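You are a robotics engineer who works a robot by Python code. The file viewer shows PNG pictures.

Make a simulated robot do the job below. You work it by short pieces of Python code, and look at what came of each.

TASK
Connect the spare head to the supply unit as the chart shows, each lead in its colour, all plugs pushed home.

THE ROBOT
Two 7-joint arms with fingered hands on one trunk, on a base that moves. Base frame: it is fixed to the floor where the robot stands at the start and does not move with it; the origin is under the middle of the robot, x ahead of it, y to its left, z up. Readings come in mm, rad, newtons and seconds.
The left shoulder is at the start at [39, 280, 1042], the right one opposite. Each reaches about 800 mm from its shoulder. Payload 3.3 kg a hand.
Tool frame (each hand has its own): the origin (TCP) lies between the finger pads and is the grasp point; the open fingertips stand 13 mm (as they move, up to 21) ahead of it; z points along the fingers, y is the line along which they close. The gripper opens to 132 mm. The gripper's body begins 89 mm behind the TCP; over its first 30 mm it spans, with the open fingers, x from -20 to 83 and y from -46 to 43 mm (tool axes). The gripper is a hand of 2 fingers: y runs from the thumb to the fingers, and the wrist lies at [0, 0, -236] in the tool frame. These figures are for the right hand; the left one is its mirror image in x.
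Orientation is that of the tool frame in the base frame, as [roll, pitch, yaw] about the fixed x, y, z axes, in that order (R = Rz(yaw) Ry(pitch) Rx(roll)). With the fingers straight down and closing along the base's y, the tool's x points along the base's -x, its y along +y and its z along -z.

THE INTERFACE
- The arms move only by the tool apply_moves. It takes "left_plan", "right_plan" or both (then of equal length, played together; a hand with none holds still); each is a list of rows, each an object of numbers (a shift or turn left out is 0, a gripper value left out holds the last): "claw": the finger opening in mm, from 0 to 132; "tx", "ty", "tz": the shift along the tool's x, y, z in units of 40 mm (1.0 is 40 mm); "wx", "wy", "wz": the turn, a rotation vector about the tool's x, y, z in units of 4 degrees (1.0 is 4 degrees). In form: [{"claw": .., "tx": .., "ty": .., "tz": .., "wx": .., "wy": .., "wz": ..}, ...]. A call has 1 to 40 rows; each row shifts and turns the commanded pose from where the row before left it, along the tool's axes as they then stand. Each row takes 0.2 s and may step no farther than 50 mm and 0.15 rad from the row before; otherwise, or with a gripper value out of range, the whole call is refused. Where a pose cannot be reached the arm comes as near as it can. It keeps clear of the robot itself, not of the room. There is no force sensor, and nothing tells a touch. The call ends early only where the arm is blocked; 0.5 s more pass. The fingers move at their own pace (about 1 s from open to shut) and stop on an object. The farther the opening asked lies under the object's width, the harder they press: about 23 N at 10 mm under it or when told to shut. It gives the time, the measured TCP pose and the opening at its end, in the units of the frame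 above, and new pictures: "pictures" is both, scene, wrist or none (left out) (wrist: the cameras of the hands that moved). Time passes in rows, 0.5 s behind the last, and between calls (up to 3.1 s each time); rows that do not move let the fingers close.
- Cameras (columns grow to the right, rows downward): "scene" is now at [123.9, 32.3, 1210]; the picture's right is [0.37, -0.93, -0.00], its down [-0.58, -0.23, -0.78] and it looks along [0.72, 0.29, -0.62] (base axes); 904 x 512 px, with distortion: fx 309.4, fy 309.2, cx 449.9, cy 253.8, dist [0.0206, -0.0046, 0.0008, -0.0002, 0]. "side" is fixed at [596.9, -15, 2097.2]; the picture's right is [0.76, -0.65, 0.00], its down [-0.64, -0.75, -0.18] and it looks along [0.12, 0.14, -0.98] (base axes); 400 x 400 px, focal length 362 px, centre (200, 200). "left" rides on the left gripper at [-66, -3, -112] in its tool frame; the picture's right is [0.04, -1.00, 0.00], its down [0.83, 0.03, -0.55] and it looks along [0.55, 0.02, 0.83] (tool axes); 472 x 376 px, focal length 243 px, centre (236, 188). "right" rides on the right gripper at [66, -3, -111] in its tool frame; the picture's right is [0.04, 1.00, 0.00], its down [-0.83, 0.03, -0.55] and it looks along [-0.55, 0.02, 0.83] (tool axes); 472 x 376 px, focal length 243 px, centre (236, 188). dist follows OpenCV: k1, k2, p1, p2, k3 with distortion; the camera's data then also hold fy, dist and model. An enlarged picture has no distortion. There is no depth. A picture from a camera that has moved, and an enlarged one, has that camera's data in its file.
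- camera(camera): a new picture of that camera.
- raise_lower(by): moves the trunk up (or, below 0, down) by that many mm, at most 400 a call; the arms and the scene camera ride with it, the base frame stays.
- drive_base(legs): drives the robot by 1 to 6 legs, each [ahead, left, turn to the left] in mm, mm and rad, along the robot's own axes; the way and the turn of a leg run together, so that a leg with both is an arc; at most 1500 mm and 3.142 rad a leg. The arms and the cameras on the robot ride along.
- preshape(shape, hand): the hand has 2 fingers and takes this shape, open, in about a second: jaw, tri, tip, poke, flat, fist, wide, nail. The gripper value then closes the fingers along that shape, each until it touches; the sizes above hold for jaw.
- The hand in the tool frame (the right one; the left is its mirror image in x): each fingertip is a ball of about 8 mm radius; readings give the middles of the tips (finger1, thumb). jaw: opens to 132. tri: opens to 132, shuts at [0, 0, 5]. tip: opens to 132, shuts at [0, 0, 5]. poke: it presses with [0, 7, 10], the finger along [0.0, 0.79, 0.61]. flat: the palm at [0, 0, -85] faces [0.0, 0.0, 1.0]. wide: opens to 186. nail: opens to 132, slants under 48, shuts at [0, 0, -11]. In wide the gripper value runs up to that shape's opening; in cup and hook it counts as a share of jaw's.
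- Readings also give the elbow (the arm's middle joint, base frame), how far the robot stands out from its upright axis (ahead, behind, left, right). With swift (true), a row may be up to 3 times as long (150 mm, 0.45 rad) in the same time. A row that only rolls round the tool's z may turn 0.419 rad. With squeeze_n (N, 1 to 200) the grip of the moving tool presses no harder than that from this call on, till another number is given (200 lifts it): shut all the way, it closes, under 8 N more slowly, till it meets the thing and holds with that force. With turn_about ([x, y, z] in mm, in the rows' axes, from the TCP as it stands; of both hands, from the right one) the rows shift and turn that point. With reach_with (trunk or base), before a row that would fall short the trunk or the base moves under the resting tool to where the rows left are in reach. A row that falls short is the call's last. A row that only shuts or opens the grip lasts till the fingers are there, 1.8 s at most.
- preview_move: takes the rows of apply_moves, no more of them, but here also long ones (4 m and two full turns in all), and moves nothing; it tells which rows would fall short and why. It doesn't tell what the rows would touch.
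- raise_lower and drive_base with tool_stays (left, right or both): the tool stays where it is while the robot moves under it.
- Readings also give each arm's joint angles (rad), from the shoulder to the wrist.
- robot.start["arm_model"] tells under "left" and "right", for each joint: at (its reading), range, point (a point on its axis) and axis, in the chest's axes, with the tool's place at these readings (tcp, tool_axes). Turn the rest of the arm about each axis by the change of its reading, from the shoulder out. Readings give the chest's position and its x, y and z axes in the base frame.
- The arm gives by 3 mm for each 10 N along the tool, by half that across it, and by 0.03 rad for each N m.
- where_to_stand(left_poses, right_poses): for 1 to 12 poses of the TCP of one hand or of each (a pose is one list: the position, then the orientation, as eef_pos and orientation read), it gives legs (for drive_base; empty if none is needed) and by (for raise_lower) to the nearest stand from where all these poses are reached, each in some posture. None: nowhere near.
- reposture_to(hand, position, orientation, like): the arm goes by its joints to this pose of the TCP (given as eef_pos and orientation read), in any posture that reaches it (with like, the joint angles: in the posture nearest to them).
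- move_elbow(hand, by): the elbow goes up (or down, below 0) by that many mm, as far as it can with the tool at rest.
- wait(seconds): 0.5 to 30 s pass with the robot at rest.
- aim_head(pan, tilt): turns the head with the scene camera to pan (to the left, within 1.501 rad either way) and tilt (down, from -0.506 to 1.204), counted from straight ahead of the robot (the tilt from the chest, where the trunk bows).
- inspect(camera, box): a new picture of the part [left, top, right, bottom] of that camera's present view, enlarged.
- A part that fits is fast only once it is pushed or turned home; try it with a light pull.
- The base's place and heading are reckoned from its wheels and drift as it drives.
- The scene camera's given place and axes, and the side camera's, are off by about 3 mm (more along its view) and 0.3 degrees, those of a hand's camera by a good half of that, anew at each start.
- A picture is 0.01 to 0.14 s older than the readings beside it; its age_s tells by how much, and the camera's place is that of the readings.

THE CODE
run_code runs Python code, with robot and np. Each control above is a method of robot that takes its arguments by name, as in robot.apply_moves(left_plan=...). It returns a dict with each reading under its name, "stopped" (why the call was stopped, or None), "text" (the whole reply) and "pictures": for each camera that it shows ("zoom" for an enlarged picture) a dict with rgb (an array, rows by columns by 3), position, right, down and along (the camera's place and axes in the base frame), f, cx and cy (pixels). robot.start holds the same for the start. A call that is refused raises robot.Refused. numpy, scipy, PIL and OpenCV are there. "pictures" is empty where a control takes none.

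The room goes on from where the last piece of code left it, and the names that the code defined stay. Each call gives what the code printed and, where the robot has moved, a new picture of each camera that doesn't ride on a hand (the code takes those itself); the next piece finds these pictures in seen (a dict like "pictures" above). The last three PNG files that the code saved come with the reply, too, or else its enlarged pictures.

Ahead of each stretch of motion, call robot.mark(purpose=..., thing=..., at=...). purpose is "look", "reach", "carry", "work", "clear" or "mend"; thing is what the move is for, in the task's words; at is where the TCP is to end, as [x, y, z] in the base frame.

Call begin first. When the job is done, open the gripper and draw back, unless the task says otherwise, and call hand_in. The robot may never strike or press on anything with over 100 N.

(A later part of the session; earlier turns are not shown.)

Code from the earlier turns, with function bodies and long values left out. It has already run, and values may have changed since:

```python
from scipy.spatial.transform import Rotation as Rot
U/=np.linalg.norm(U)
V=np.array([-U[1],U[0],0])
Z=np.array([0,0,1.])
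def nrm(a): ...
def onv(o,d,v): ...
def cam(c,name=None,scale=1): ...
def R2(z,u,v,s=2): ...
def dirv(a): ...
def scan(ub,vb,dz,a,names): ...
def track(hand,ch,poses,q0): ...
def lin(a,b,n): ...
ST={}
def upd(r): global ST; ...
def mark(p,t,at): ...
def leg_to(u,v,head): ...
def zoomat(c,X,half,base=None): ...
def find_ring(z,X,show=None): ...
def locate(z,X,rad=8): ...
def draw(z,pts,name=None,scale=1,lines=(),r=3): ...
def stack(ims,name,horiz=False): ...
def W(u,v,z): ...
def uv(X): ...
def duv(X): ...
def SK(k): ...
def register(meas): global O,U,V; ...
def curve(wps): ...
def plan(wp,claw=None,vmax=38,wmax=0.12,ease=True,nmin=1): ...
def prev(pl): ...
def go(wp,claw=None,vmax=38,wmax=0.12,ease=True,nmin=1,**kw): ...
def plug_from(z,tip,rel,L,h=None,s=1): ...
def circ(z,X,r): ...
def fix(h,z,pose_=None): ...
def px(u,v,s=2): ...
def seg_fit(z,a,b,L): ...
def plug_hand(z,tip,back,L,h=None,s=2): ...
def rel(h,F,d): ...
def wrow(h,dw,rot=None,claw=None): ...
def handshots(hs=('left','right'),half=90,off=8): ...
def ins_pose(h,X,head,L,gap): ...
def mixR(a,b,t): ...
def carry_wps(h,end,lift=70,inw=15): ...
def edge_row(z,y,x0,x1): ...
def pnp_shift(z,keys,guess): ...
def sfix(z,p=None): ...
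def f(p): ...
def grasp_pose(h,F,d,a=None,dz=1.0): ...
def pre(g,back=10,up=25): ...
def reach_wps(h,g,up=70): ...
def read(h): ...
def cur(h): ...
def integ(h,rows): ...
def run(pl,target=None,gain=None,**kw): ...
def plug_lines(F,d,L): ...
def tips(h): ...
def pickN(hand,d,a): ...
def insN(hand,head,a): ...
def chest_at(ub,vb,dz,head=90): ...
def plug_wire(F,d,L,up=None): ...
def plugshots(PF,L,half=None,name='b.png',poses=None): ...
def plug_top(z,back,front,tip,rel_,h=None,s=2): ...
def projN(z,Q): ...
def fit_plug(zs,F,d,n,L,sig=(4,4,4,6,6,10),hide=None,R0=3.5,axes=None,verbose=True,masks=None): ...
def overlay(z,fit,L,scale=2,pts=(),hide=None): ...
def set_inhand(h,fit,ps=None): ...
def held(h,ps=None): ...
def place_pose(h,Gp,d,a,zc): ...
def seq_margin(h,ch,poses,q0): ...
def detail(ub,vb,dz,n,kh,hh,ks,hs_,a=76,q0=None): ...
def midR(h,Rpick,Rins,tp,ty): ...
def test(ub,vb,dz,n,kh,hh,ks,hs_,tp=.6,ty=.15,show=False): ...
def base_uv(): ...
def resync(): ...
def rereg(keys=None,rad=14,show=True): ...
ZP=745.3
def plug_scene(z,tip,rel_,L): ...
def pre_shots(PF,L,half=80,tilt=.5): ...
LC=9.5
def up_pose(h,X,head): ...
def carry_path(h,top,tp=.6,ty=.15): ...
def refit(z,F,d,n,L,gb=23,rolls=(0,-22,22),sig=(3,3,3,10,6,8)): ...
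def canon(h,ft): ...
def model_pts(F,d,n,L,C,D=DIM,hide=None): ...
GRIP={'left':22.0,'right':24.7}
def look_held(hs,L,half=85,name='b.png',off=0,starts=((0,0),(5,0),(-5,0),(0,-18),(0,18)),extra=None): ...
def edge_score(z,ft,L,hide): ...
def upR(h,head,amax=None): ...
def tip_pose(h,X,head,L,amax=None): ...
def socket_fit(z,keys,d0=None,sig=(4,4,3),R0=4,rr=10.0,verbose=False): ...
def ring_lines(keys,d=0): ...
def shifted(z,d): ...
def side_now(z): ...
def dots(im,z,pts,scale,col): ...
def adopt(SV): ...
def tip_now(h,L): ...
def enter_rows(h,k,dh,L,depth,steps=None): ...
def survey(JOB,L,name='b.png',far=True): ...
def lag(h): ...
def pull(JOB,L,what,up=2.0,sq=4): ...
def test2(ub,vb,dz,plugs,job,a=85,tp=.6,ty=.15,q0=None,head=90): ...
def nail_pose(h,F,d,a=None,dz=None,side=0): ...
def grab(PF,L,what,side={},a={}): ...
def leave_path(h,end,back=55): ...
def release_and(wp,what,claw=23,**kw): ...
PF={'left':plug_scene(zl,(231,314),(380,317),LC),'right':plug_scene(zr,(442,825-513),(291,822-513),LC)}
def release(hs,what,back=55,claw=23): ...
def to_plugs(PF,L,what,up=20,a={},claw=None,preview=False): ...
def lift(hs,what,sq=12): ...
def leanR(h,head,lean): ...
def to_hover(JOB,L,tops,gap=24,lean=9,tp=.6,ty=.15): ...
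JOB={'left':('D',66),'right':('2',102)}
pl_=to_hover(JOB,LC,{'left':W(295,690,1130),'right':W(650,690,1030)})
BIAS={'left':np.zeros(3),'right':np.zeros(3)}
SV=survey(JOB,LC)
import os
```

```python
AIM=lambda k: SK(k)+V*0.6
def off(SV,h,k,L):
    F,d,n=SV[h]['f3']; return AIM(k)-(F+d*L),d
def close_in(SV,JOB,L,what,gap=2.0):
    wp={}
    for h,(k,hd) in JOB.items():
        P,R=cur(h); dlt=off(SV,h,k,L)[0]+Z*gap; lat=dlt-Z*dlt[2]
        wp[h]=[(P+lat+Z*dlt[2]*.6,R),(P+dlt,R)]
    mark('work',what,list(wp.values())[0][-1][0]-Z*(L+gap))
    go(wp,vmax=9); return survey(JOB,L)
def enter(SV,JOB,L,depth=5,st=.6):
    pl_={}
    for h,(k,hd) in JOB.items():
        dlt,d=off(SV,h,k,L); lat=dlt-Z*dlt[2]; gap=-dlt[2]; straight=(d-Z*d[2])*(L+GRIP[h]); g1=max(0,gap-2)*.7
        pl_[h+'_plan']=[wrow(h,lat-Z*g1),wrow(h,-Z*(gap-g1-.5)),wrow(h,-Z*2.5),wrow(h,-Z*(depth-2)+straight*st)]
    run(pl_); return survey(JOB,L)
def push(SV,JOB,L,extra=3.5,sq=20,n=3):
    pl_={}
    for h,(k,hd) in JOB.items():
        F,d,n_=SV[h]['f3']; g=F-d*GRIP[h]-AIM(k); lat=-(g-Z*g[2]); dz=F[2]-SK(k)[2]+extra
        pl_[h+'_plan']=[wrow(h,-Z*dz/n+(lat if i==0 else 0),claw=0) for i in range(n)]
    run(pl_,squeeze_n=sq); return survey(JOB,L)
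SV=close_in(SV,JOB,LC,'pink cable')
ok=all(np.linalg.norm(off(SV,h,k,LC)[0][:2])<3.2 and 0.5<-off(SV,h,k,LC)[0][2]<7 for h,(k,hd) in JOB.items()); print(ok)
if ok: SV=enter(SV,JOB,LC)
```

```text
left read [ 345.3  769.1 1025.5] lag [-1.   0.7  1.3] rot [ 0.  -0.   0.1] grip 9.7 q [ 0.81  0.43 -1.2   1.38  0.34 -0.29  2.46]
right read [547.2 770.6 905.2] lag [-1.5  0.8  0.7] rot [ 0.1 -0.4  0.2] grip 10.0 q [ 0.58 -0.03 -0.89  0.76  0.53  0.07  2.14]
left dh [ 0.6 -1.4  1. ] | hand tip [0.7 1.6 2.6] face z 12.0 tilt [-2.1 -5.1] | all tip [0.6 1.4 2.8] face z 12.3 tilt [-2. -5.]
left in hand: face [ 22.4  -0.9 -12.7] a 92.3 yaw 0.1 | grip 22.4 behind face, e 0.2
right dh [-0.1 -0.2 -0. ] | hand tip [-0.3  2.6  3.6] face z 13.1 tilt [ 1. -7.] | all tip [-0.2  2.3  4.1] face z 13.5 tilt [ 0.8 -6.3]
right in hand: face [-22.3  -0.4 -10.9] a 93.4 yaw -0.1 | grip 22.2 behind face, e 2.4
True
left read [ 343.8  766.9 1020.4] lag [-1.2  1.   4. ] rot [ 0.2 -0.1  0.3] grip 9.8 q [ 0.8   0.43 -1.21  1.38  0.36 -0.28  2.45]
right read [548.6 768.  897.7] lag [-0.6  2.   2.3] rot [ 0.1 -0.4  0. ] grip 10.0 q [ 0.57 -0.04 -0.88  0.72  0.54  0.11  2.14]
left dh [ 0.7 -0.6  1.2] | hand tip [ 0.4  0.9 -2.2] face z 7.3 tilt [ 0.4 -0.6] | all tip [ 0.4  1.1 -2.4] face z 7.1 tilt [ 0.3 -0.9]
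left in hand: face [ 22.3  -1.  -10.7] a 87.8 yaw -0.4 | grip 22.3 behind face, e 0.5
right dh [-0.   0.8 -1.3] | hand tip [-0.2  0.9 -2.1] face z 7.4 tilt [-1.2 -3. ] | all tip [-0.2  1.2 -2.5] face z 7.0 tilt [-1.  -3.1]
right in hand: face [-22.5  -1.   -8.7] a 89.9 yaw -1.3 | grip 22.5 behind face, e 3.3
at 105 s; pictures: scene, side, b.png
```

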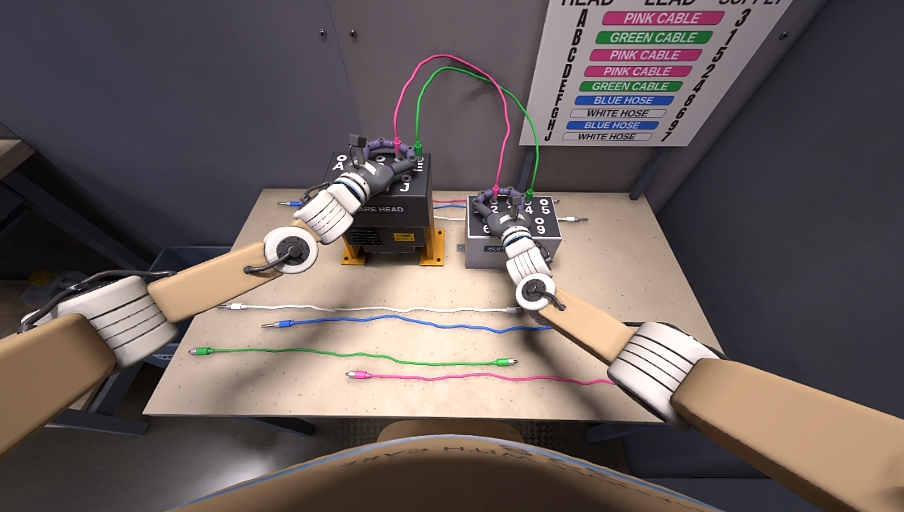

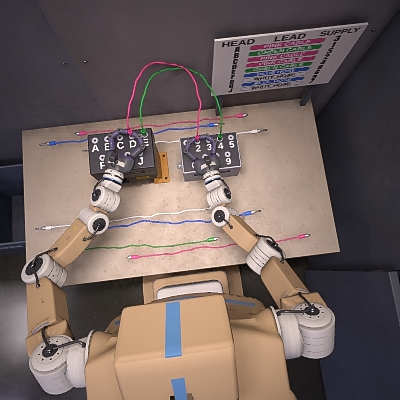

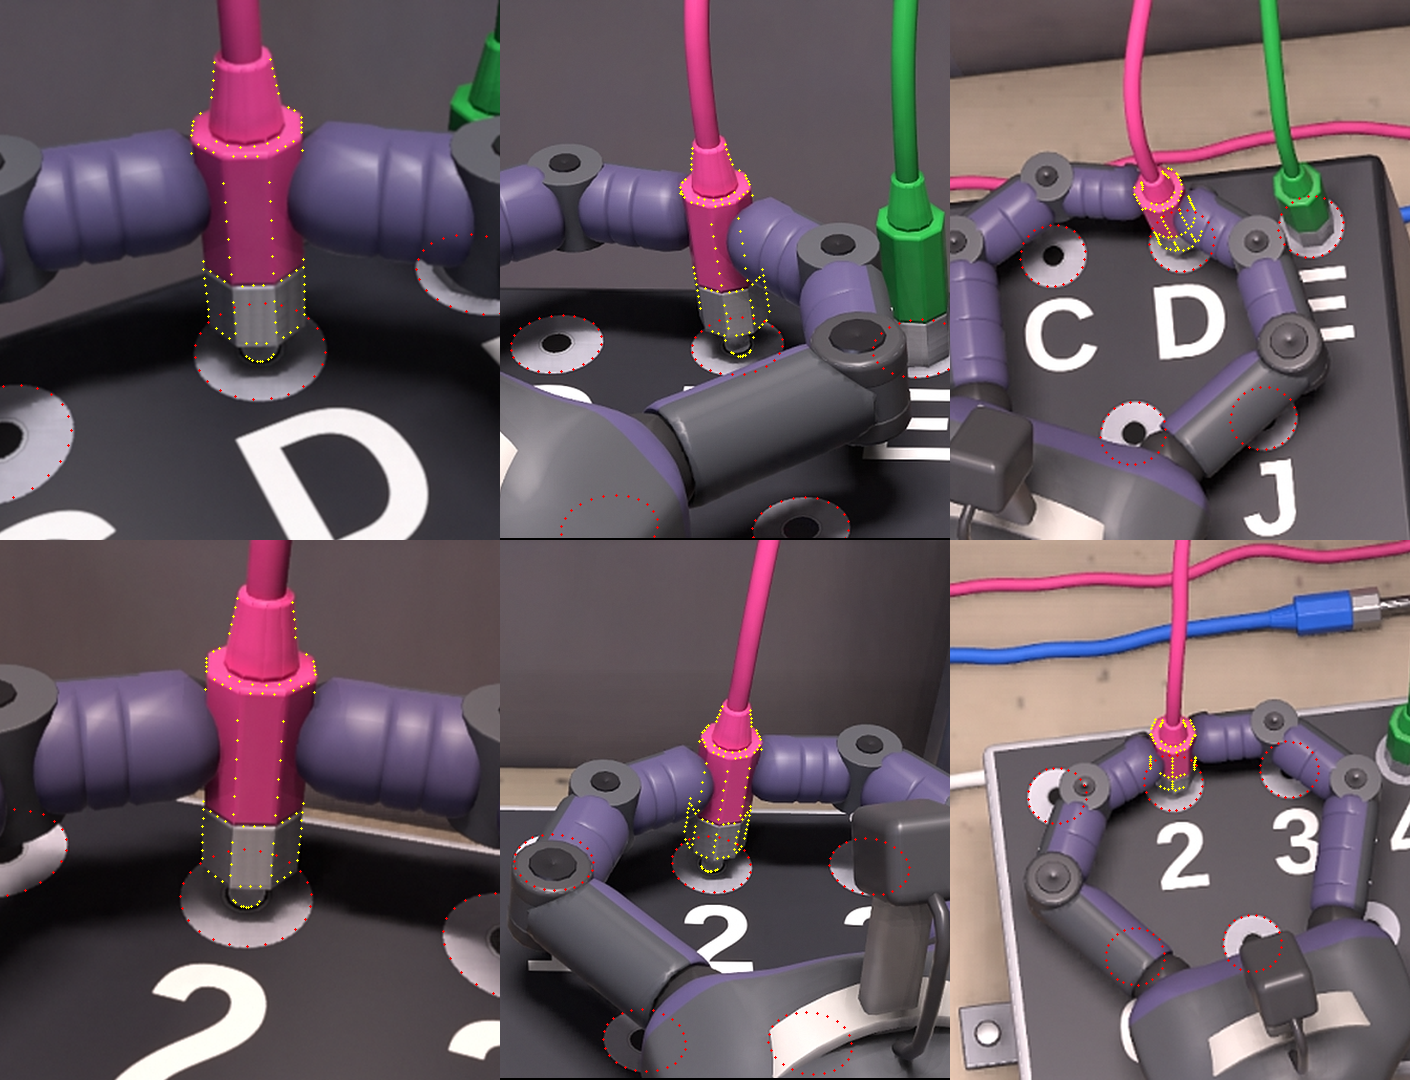

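```python
def seated(SV,JOB): return {h:float(SV[h]['f3'][0][2]-SK(k)[2]) for h,(k,hd) in JOB.items()}
def home(SV,JOB,L,what,extra=3.0):
    SV=push(SV,JOB,L,extra)
    if max(seated(SV,JOB).values())<0.7: SV=pull(JOB,L,what)
    else: print('NOT flush',seated(SV,JOB))
    return SV
SV=home(SV,JOB,LC,'pink cable')
```

```text
left read [ 344.5  765.1 1011.7] lag [-0.2  0.2  5.4] rot [ 0.2 -0.2  0.2] grip 8.6 q [ 0.8   0.42 -1.23  1.34  0.38 -0.26  2.46]
right read [547.3 766.1 891.5] lag [-1.5  2.4  6.1] rot [ 0.3 -0.4  0. ] grip 9.3 q [ 0.58 -0.07 -0.87  0.64  0.54  0.17  2.15]
left dh [ 2.  -1.4  0.1] | hand tip [ 0.3  0.3 -9.8] face z -0.3 tilt [ 0.8 -1. ] | all tip [ 0.2  0.2 -9.5] face z -0.0 tilt [ 1.  -0.5]
left in hand: face [ 21.6  -1.1 -10.6] a 87.3 yaw -0.8 | grip 21.7 behind face, e 0.4
right dh [-0.4  0.2 -0.7] | hand tip [ 0.1 -1.  -8.6] face z 0.9 tilt [ 0.6 -4. ] | all tip [ 0.1 -0.7 -8.9] face z 0.6 tilt [ 0.6 -3.4]
right in hand: face [-22.1  -0.2  -9.5] a 90.7 yaw 0.2 | grip 22.0 behind face, e 2.7
left read [ 343.9  764.8 1013.1] lag [-0.9 -0.  -0.6] rot [-0.1  0.1  0. ] grip 9.0 q [ 0.8   0.43 -1.23  1.37  0.37 -0.28  2.46]
right read [548.  765.1 893. ] lag [-0.8  1.4 -0.5] rot [-0.2 -0.5 -0.1] grip 9.3 q [ 0.56 -0.04 -0.88  0.72  0.54  0.12  2.14]
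left dh [ 1.5 -1.5  0.7] | hand tip [ 0.1  0.  -9.6] face z -0.1 tilt [ 0.2 -1.5] | all tip [ 0.1  0.1 -9.5] face z -0.0 tilt [ 0.2 -1.3]
left in hand: face [ 22.6  -1.4 -10.2] a 87.9 yaw -0.6 | grip 22.6 behind face, e 1.0
right dh [-0.4  0.4 -0. ] | hand tip [-0.  -0.5 -8.8] face z 0.6 tilt [ 0.2 -2.9] | all tip [-0.1 -0.3 -9.1] face z 0.4 tilt [ 0.2 -2.3]
right in hand: face [-23.1  -0.6  -7.7] a 89.0 yaw 0.1 | grip 23.1 behind face, e 3.9
at 107 s; pictures: scene, side, b.png
```

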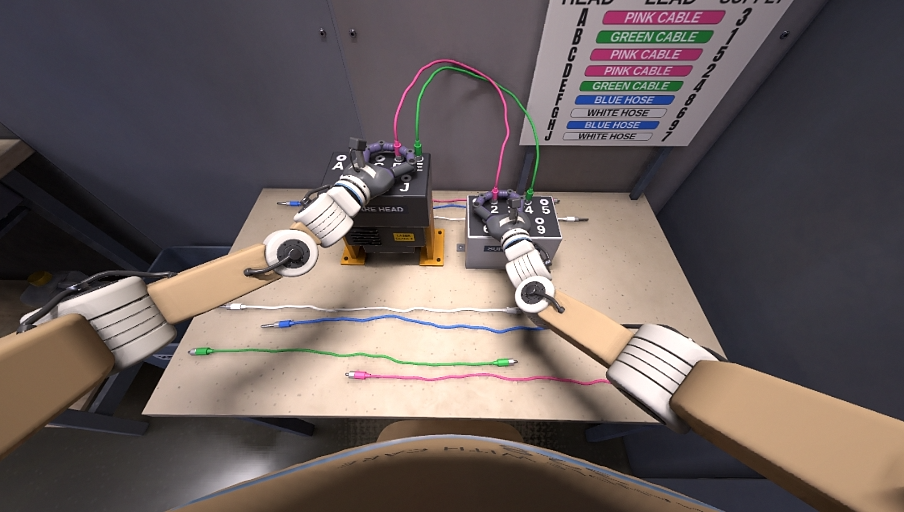

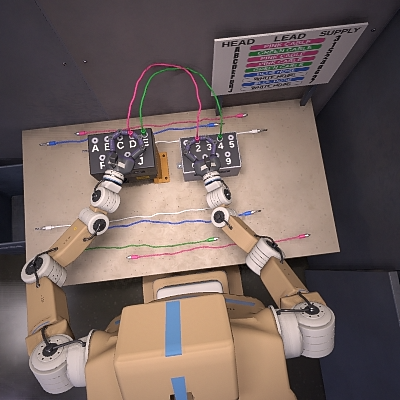

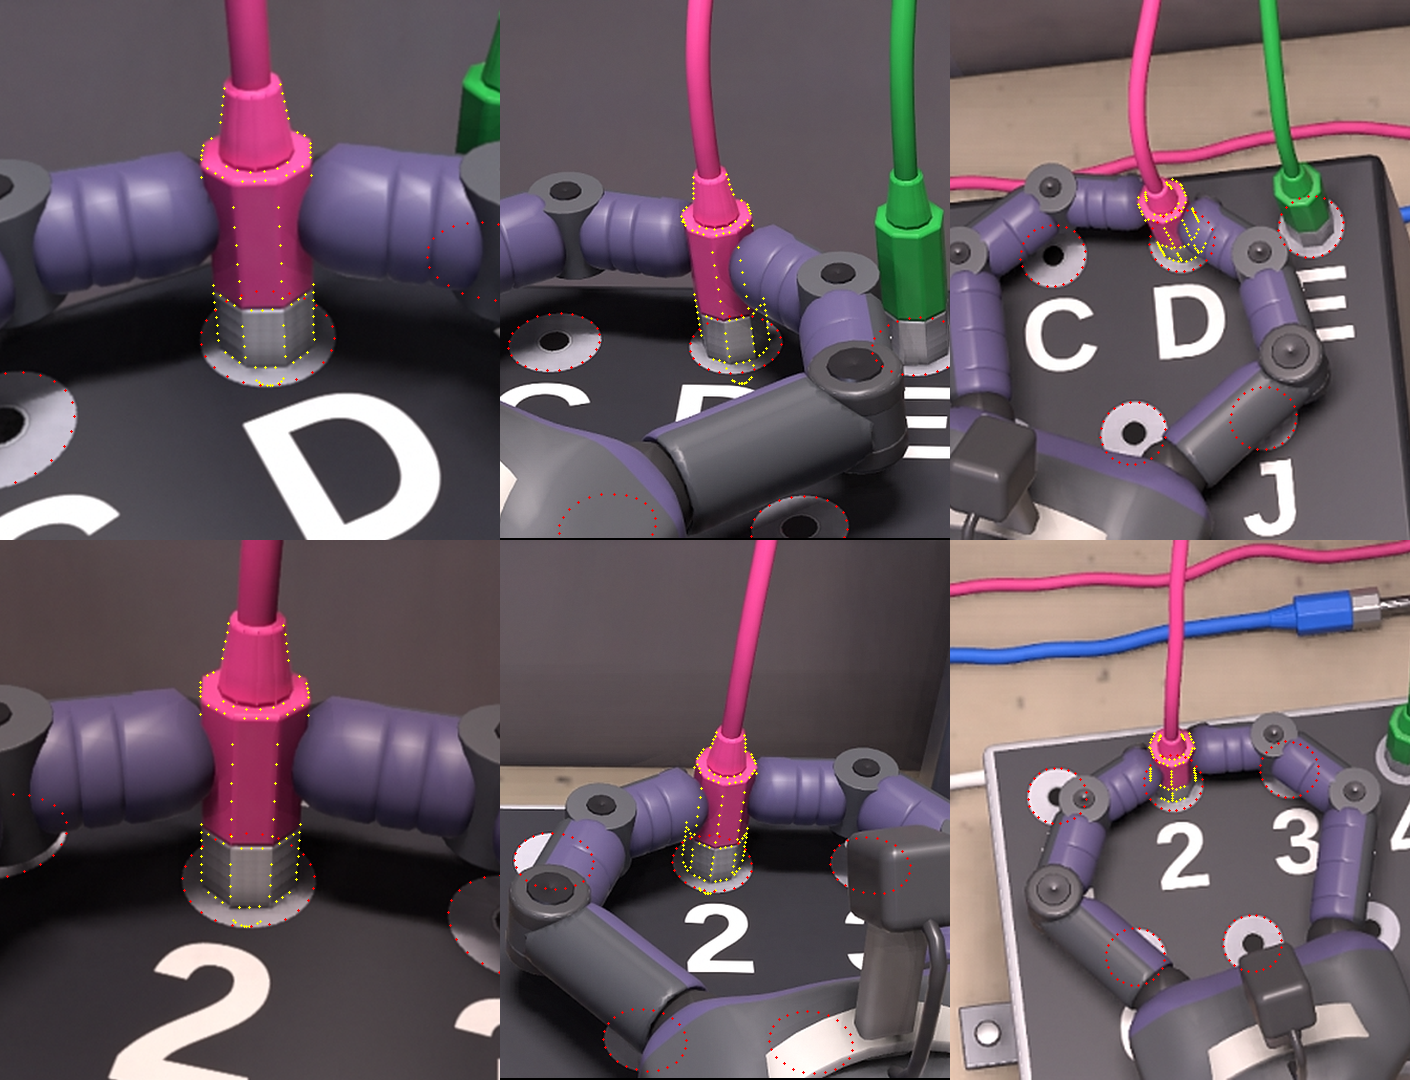

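```python
J2={'right':JOB['right']}
mark('work','pink cable',read('right')[0]-Z*1)
r=run({'right_plan':[wrow('right',-Z*3.5-V*1.4,claw=0),wrow('right',-Z*3.5-V*.6)]},squeeze_n=20)
S2=survey(J2,LC)
b0=sfix(cam('scene'))
zl=sfix(zoomat('scene',W(270,385,745),76,b0)); zr=sfix(zoomat('scene',W(900,385,745),76,b0))
stack([draw(zl,[]),draw(zr,[])],'c.png')
```

```text
right read [548.1 762.5 892.4] lag [-0.8  0.8  5.9] rot [ 0.5 -0.3 -0. ] grip 8.0 q [ 0.56 -0.06 -0.87  0.69  0.55  0.15  2.14]
right dh [ 0.2 -0.6 -0.7] | hand tip [-0.1  0.  -9.1] face z 0.4 tilt [0.3 0.4] | all tip [-0.1  0.1 -9.1] face z 0.4 tilt [0.3 1.2]
right in hand: face [-23.    0.2  -6.8] a 86.3 yaw 0.9 | grip 23.3 behind face, e 3.7
at 108 s; pictures: scene, side, b.png, c.png
```

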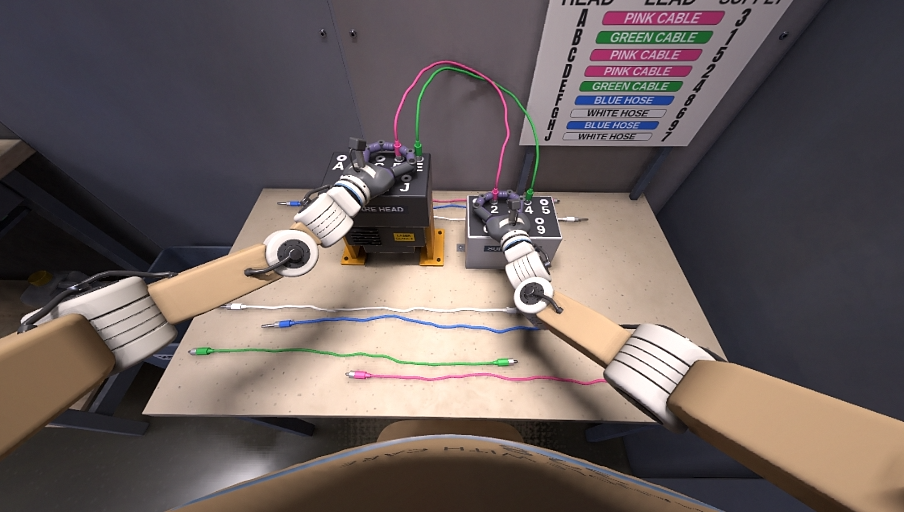

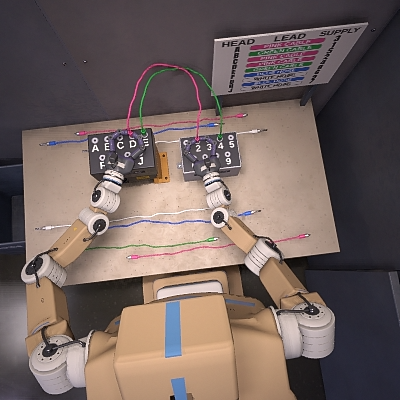

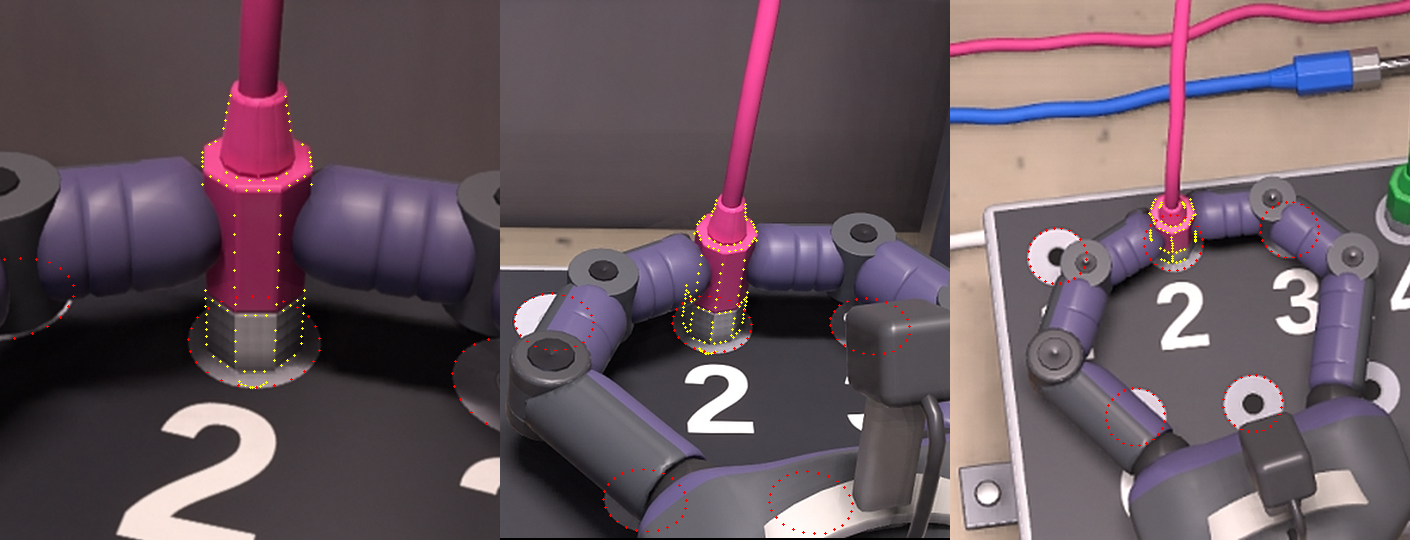

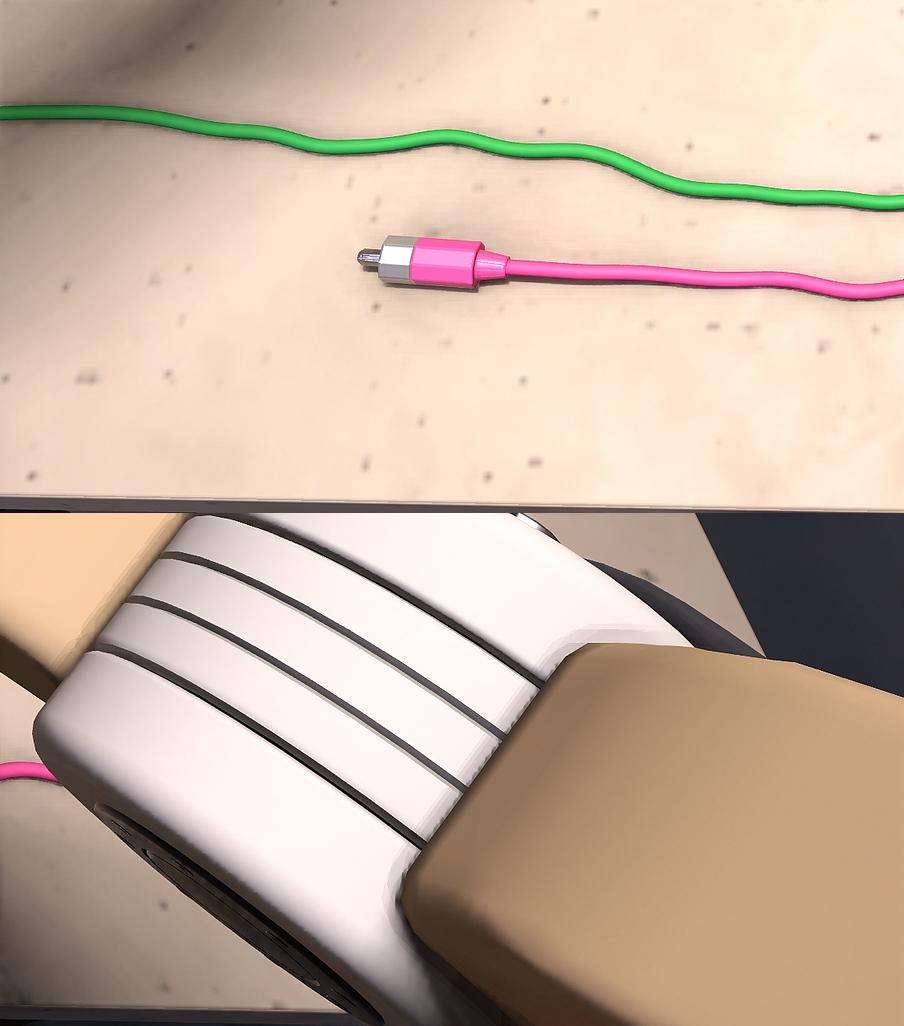

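```python
def release(hs,what,back=55,claw=23):
    wp={}
    for h in hs:
        P,R=cur(h); hd=nrm(R[:,2]-Z*R[2,2]); wp[h]=[(P-hd*back+Z*12,R)]
    mark('clear',what,wp[hs[0]][0][0])
    pl_=release_and(wp,what,claw=claw,vmax=24)
    if max(lag(h)[2] for h in hs)>2.5:
        for h in hs: pl_[h+'_plan'].insert(0,wrow(h,Z*max(0,lag(h)[2]-1)))
    return run(pl_,gain=0.5,squeeze_n=200)
def lying(u,v,ang): return (W(u,v,ZP),dirv(ang),Z.copy())
PF={'left':plug_scene(zl,(358,257),(509,266),LC),'right':lying(921.3,384.6,-0.6)}
release(['left','right'],'pink cable')
to_plugs(PF,LC,'pink cable',a={'left':88},preview=True)
```

```text
len 51.9 ang 177.8 tip [238.69 384.2  745.3 ]
fit dp [ 0.3  0.1 -0.   0.  -0.5 -3.1] n [130] rms 0.40
  face [248.12 383.97 745.28] ang 177.2
left read [ 319.9  713.7 1028.1] lag [-2.6 -0.8  2.4] rot [0.  0.  0.2] grip 23.1 q [ 0.73  0.61 -1.25  1.67  0.45 -0.39  2.41]
right read [558.  708.3 903.4] lag [-2.3  0.4  0. ] rot [-0.  -0.5  0.1] grip 22.0 q [ 0.4   0.14 -0.99  1.17  0.65 -0.08  2.07]
rows 21 | every row is in reach
left fingertips at the last pose, as now bent (base frame): [[447.0, 191.0, 764.0], [425.0, 158.0, 763.0]]
right fingertips at the last pose, as now bent (base frame): [[987.0, -130.0, 767.0], [966.0, -164.0, 768.0]]
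at 111 s; pictures: scene, side
```

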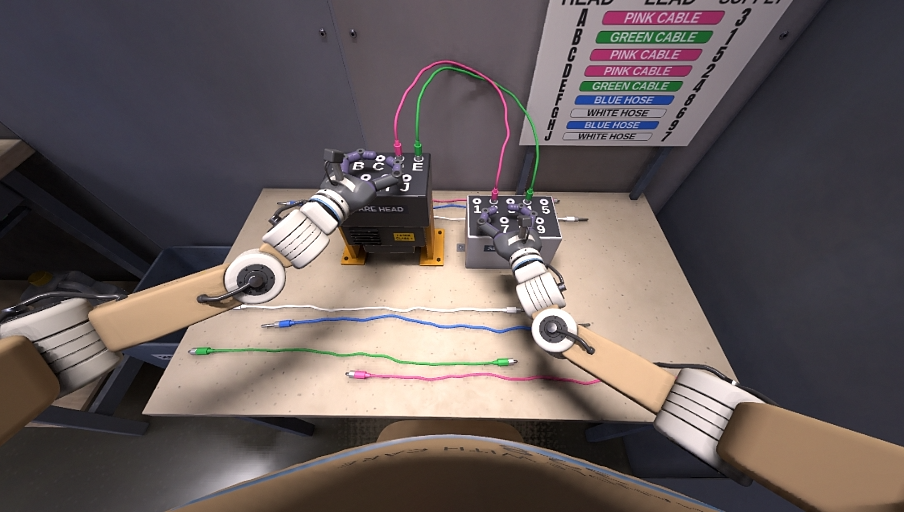

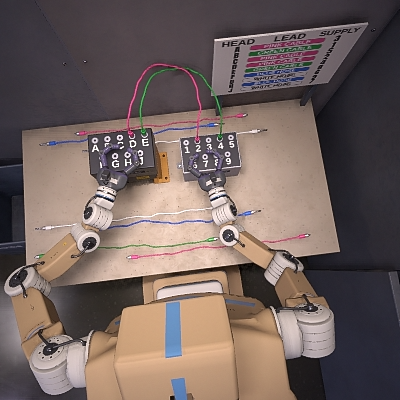

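```python
to_plugs(PF,LC,'pink cable',a={'left':88})
print(uv(np.array(ST['right_elbow'])),ST['stands out'])
hz=pre_shots(PF,LC)
```

```text
left read [269.7 382.7 752.6] lag [-1.  -0.6 -1.5] rot [ 0.  -0.2 -0.2] grip 22.5 q [ 1.08  0.4  -1.82  1.8  -1.26 -0.56  2.89]
right read [901.7 386.3 756.3] lag [2. 1. 1.] rot [ 0.3 -0.1 -0.1] grip 22.1 q [ 0.8   1.18 -1.45  1.77 -1.04 -0.45  2.07]
[ 992.45  253.37 1168.4 ] [351.0, 290.0, 428.0, 604.0]
fit dp [-1.4 -0.2  2.  -0.2 -0.1  2.4] n [123] rms 0.58
fit dp [-0.1  0.   0.1 -0.1  0.   0.3] n [122] rms 0.53
left face [249.6  384.01 747.47] ang 177.2 n [ 0.01 -0.01  1.  ]
fit dp [-0.2 -0.7 -0.5 -0.3  4.9 -0.2] n [122] rms 0.40
fit dp [ 0.1 -0.  -0.1 -0.2  0.  -0. ] n [122] rms 0.39
right face [921.1  385.58 744.85] ang 4.3 n [-0.01  0.    1.  ]
at 116 s; pictures: scene, side, b.png
```

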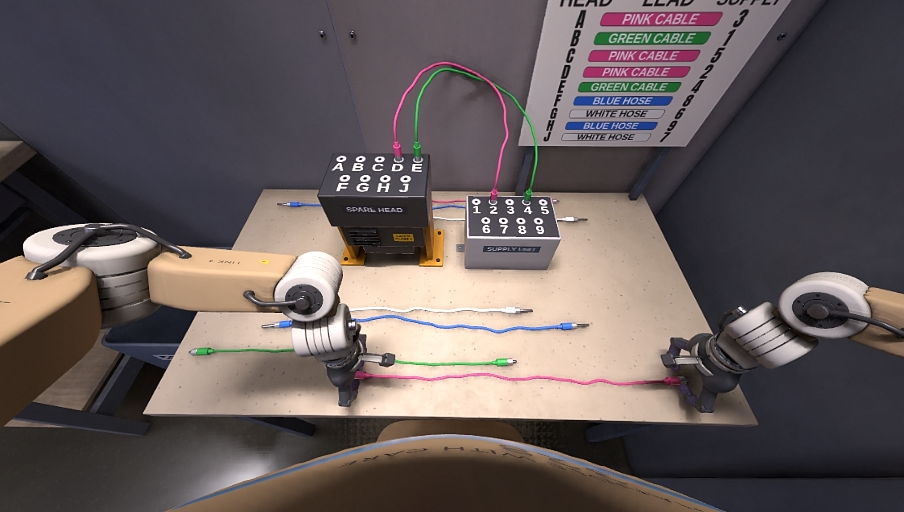

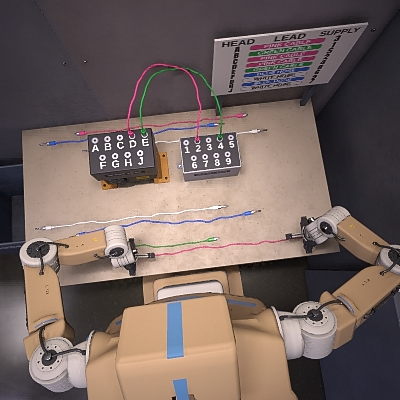

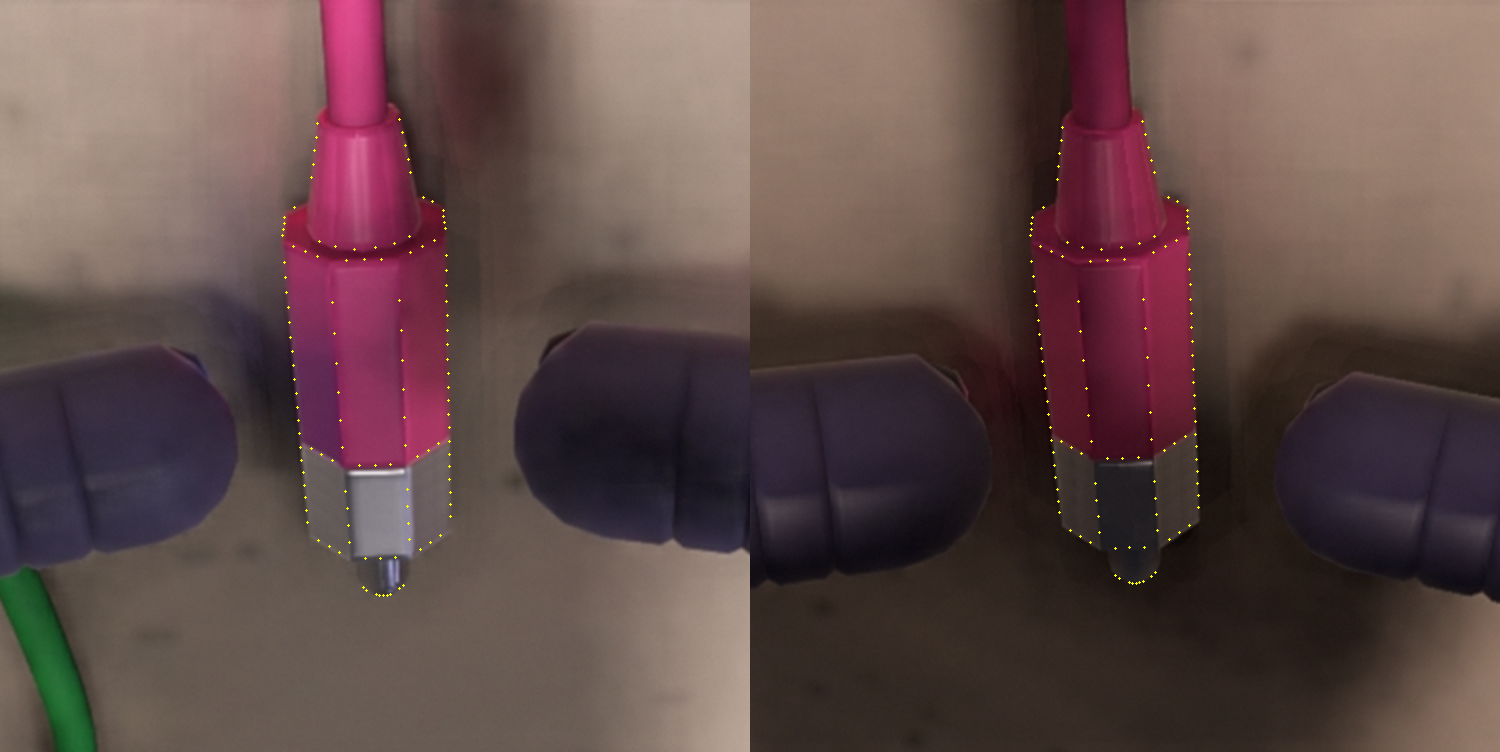

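```python
F,d,n=PF['left']; PF['left']=(F-Z*0.8,d,n)
grab(PF,LC,'pink cable',a={'left':88}); lift(['left','right'],'pink cable')
hz=look_held(['left','right'],LC)
JOB={'left':('C',66),'right':('5',114)}
pl_=to_hover(JOB,LC,{'left':W(270,690,1130),'right':W(720,690,1030)}); prev(pl_)
```

```text
left read [273.3 383.9 736.6] lag [1.2 0.5 1.2] rot [ 0.1 -0.1 -0.1] grip 23.4 q [ 1.07  0.38 -1.85  1.74 -1.2  -0.56  2.84]
right read [899.8 384.7 735.4] lag [0.3 0.3 0.7] rot [ 0.   0.1 -0.1] grip 23.6 q [ 0.77  1.15 -1.47  1.72 -0.98 -0.46  1.94]
left in hand: face [24.1 -1.  -9.3] a 88.4 yaw -0.1 | grip 24.1 behind face, e 2.0
right in hand: face [-21.9  -0.7  -8. ] a 86.6 yaw 0.1 | grip 22.1 behind face, e 2.7
left read [273.4 385.  737.1] lag [1.2 1.6 1.7] rot [ 0.1 -0.1 -0.1] grip 12.9 q [ 1.07  0.38 -1.85  1.74 -1.2  -0.56  2.84]
right read [898.3 384.4 737. ] lag [-1.1 -0.   2.3] rot [-0.   0.1 -0. ] grip 13.0 q [ 0.77  1.15 -1.47  1.72 -0.98 -0.45  1.94]
left read [275.1 384.3 757.6] lag [0.9 0.9 0.2] rot [ 0.1 -0.1 -0.1] grip 11.1 q [ 1.1   0.38 -1.82  1.81 -1.28 -0.55  2.93]
right read [896.6 385.6 756.2] lag [-0.9  1.2 -0.5] rot [ 0.   0.1 -0.1] grip 10.5 q [ 0.8   1.18 -1.44  1.8  -1.05 -0.46  2.  ]
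left read [274.6 384.1 757.1] lag [ 0.2  0.4 -0.3] rot [ 0.1 -0.  -0. ] grip 9.2 q [ 1.1   0.39 -1.82  1.81 -1.28 -0.55  2.92]
right read [896.7 385.6 756.3] lag [-0.5  0.8 -0.3] rot [-0.   0.1 -0.1] grip 9.3 q [ 0.8   1.18 -1.44  1.79 -1.05 -0.46  2.  ]
left in hand: face [ 24.   -1.6 -10. ] a 89.1 yaw -1.1 | grip 24.1 behind face, e 1.6
   scores [0.6, 0.6, 0.49, 0.55, 0.6] roll 0  world tilt (u,v) [-57.3   1.8]
right in hand: face [-22.5  -0.9  -7.7] a 88.3 yaw -0.2 | grip 22.6 behind face, e 3.6
   scores [0.67, 0.67, 0.67, 0.64, 0.67] roll -1  world tilt (u,v) [57.1  4. ]
rows 25 | every row is in reach
left fingertips at the last pose, as now bent (base frame): [[645.0, 489.0, 1049.0], [658.0, 468.0, 1048.0]]
right fingertips at the last pose, as now bent (base frame): [[982.0, 285.0, 926.0], [957.0, 287.0, 926.0]]
at 120 s; pictures: scene, side, b.png
```

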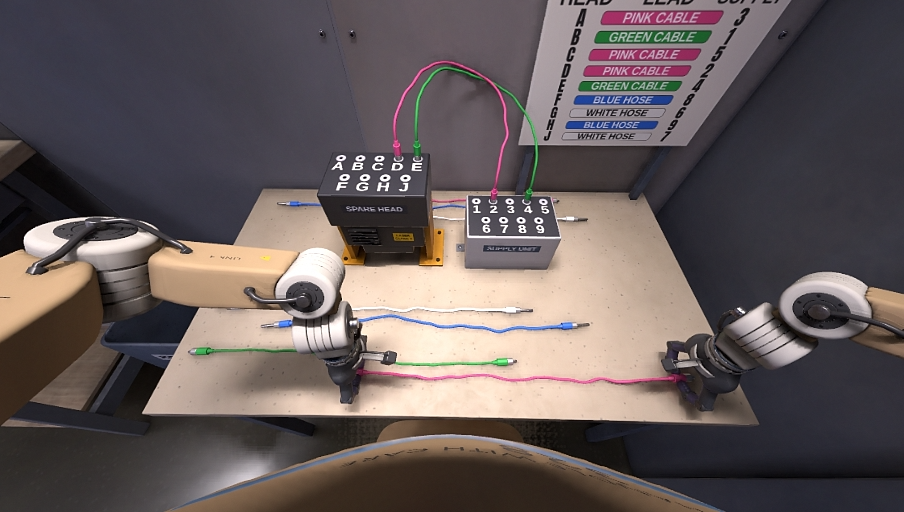

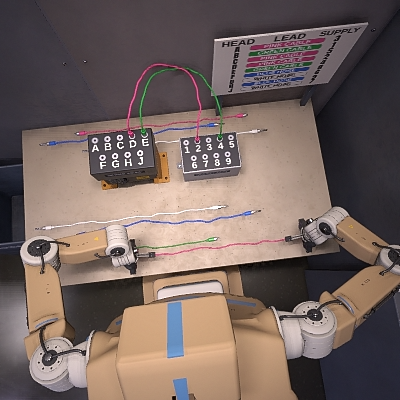

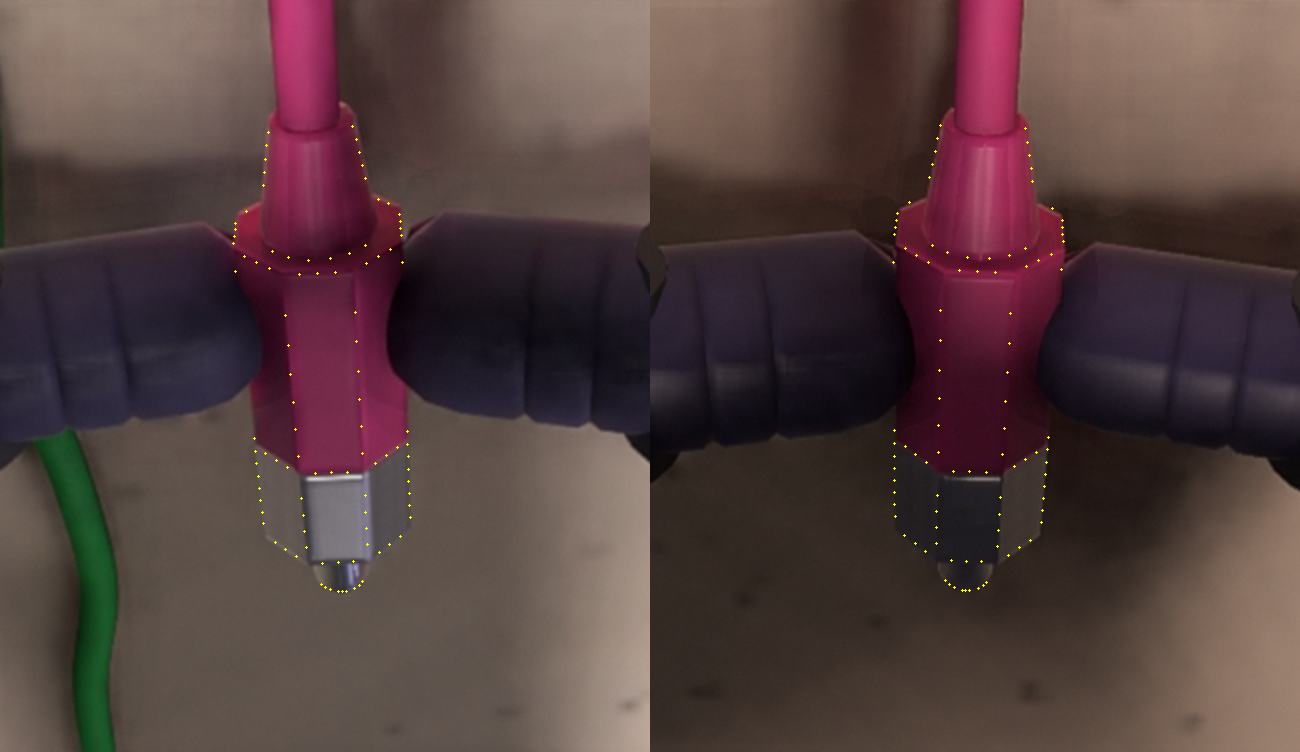

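```python
E0={'left':1.8,'right':3.4}
def arrive(pl_,JOB,L,what):
    h=list(JOB)[0]; mark('carry',what,tip_pose(h,SK(JOB[h][0])-Z*L,JOB[h][1],L)[0])
    run(pl_); look_held(list(JOB),L,name='a.png'); os.remove('a.png')
    for h in JOB: BIAS[h]=np.zeros(3)
    return survey(JOB,L)
SV=arrive(pl_,JOB,LC,'pink cable')
```

```text
left read [ 303.4  767.9 1048.2] lag [0.8 1.8 0.7] rot [0.2 0.1 0.1] grip 8.9 q [ 0.9   0.59 -1.29  1.49  0.33 -0.31  2.57]
right read [664.4 763.1 923.1] lag [-2.3 -1.1 -2.4] rot [-0.1 -0.2 -0.2] grip 8.9 q [ 0.5   0.41 -0.72  1.09  0.1   0.18  2.21]
left in hand: face [ 23.2  -1.1 -13. ] a 95.4 yaw -0.2 | grip 23.2 behind face, e 1.2
   scores [0.73, 0.74, 0.73, 0.5, 0.73] roll 2  world tilt (u,v) [-4.3 -7.2]
right in hand: face [-22.9  -1.1  -9. ] a 93.3 yaw -0.3 | grip 22.7 behind face, e 4.3
   scores [0.76, 0.76, 0.76, 0.76, 0.77] roll 1  world tilt (u,v) [ 2.6 -5.9]
left dh [ 0.9 -1.2  0.5] | hand tip [-2.4 -0.  25.3] face z 34.7 tilt [-4.2 -6.8] | all tip [-2.6 -0.4 25.9] face z 35.3 tilt [-4.1 -6.4]
left in hand: face [ 22.6  -1.  -13.4] a 94.7 yaw -0.1 | grip 22.7 behind face, e 0.5
right dh [-0.9 -0.4 -0.9] | hand tip [-0.7 -2.8 22.1] face z 31.6 tilt [ 2.6 -5.8] | all tip [-0.6 -2.8 22.3] face z 31.7 tilt [ 2.5 -5.5]
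right in hand: face [-22.8  -1.1  -9.1] a 92.8 yaw -0.2 | grip 22.6 behind face, e 4.0
at 126 s; pictures: scene, side, b.png
```

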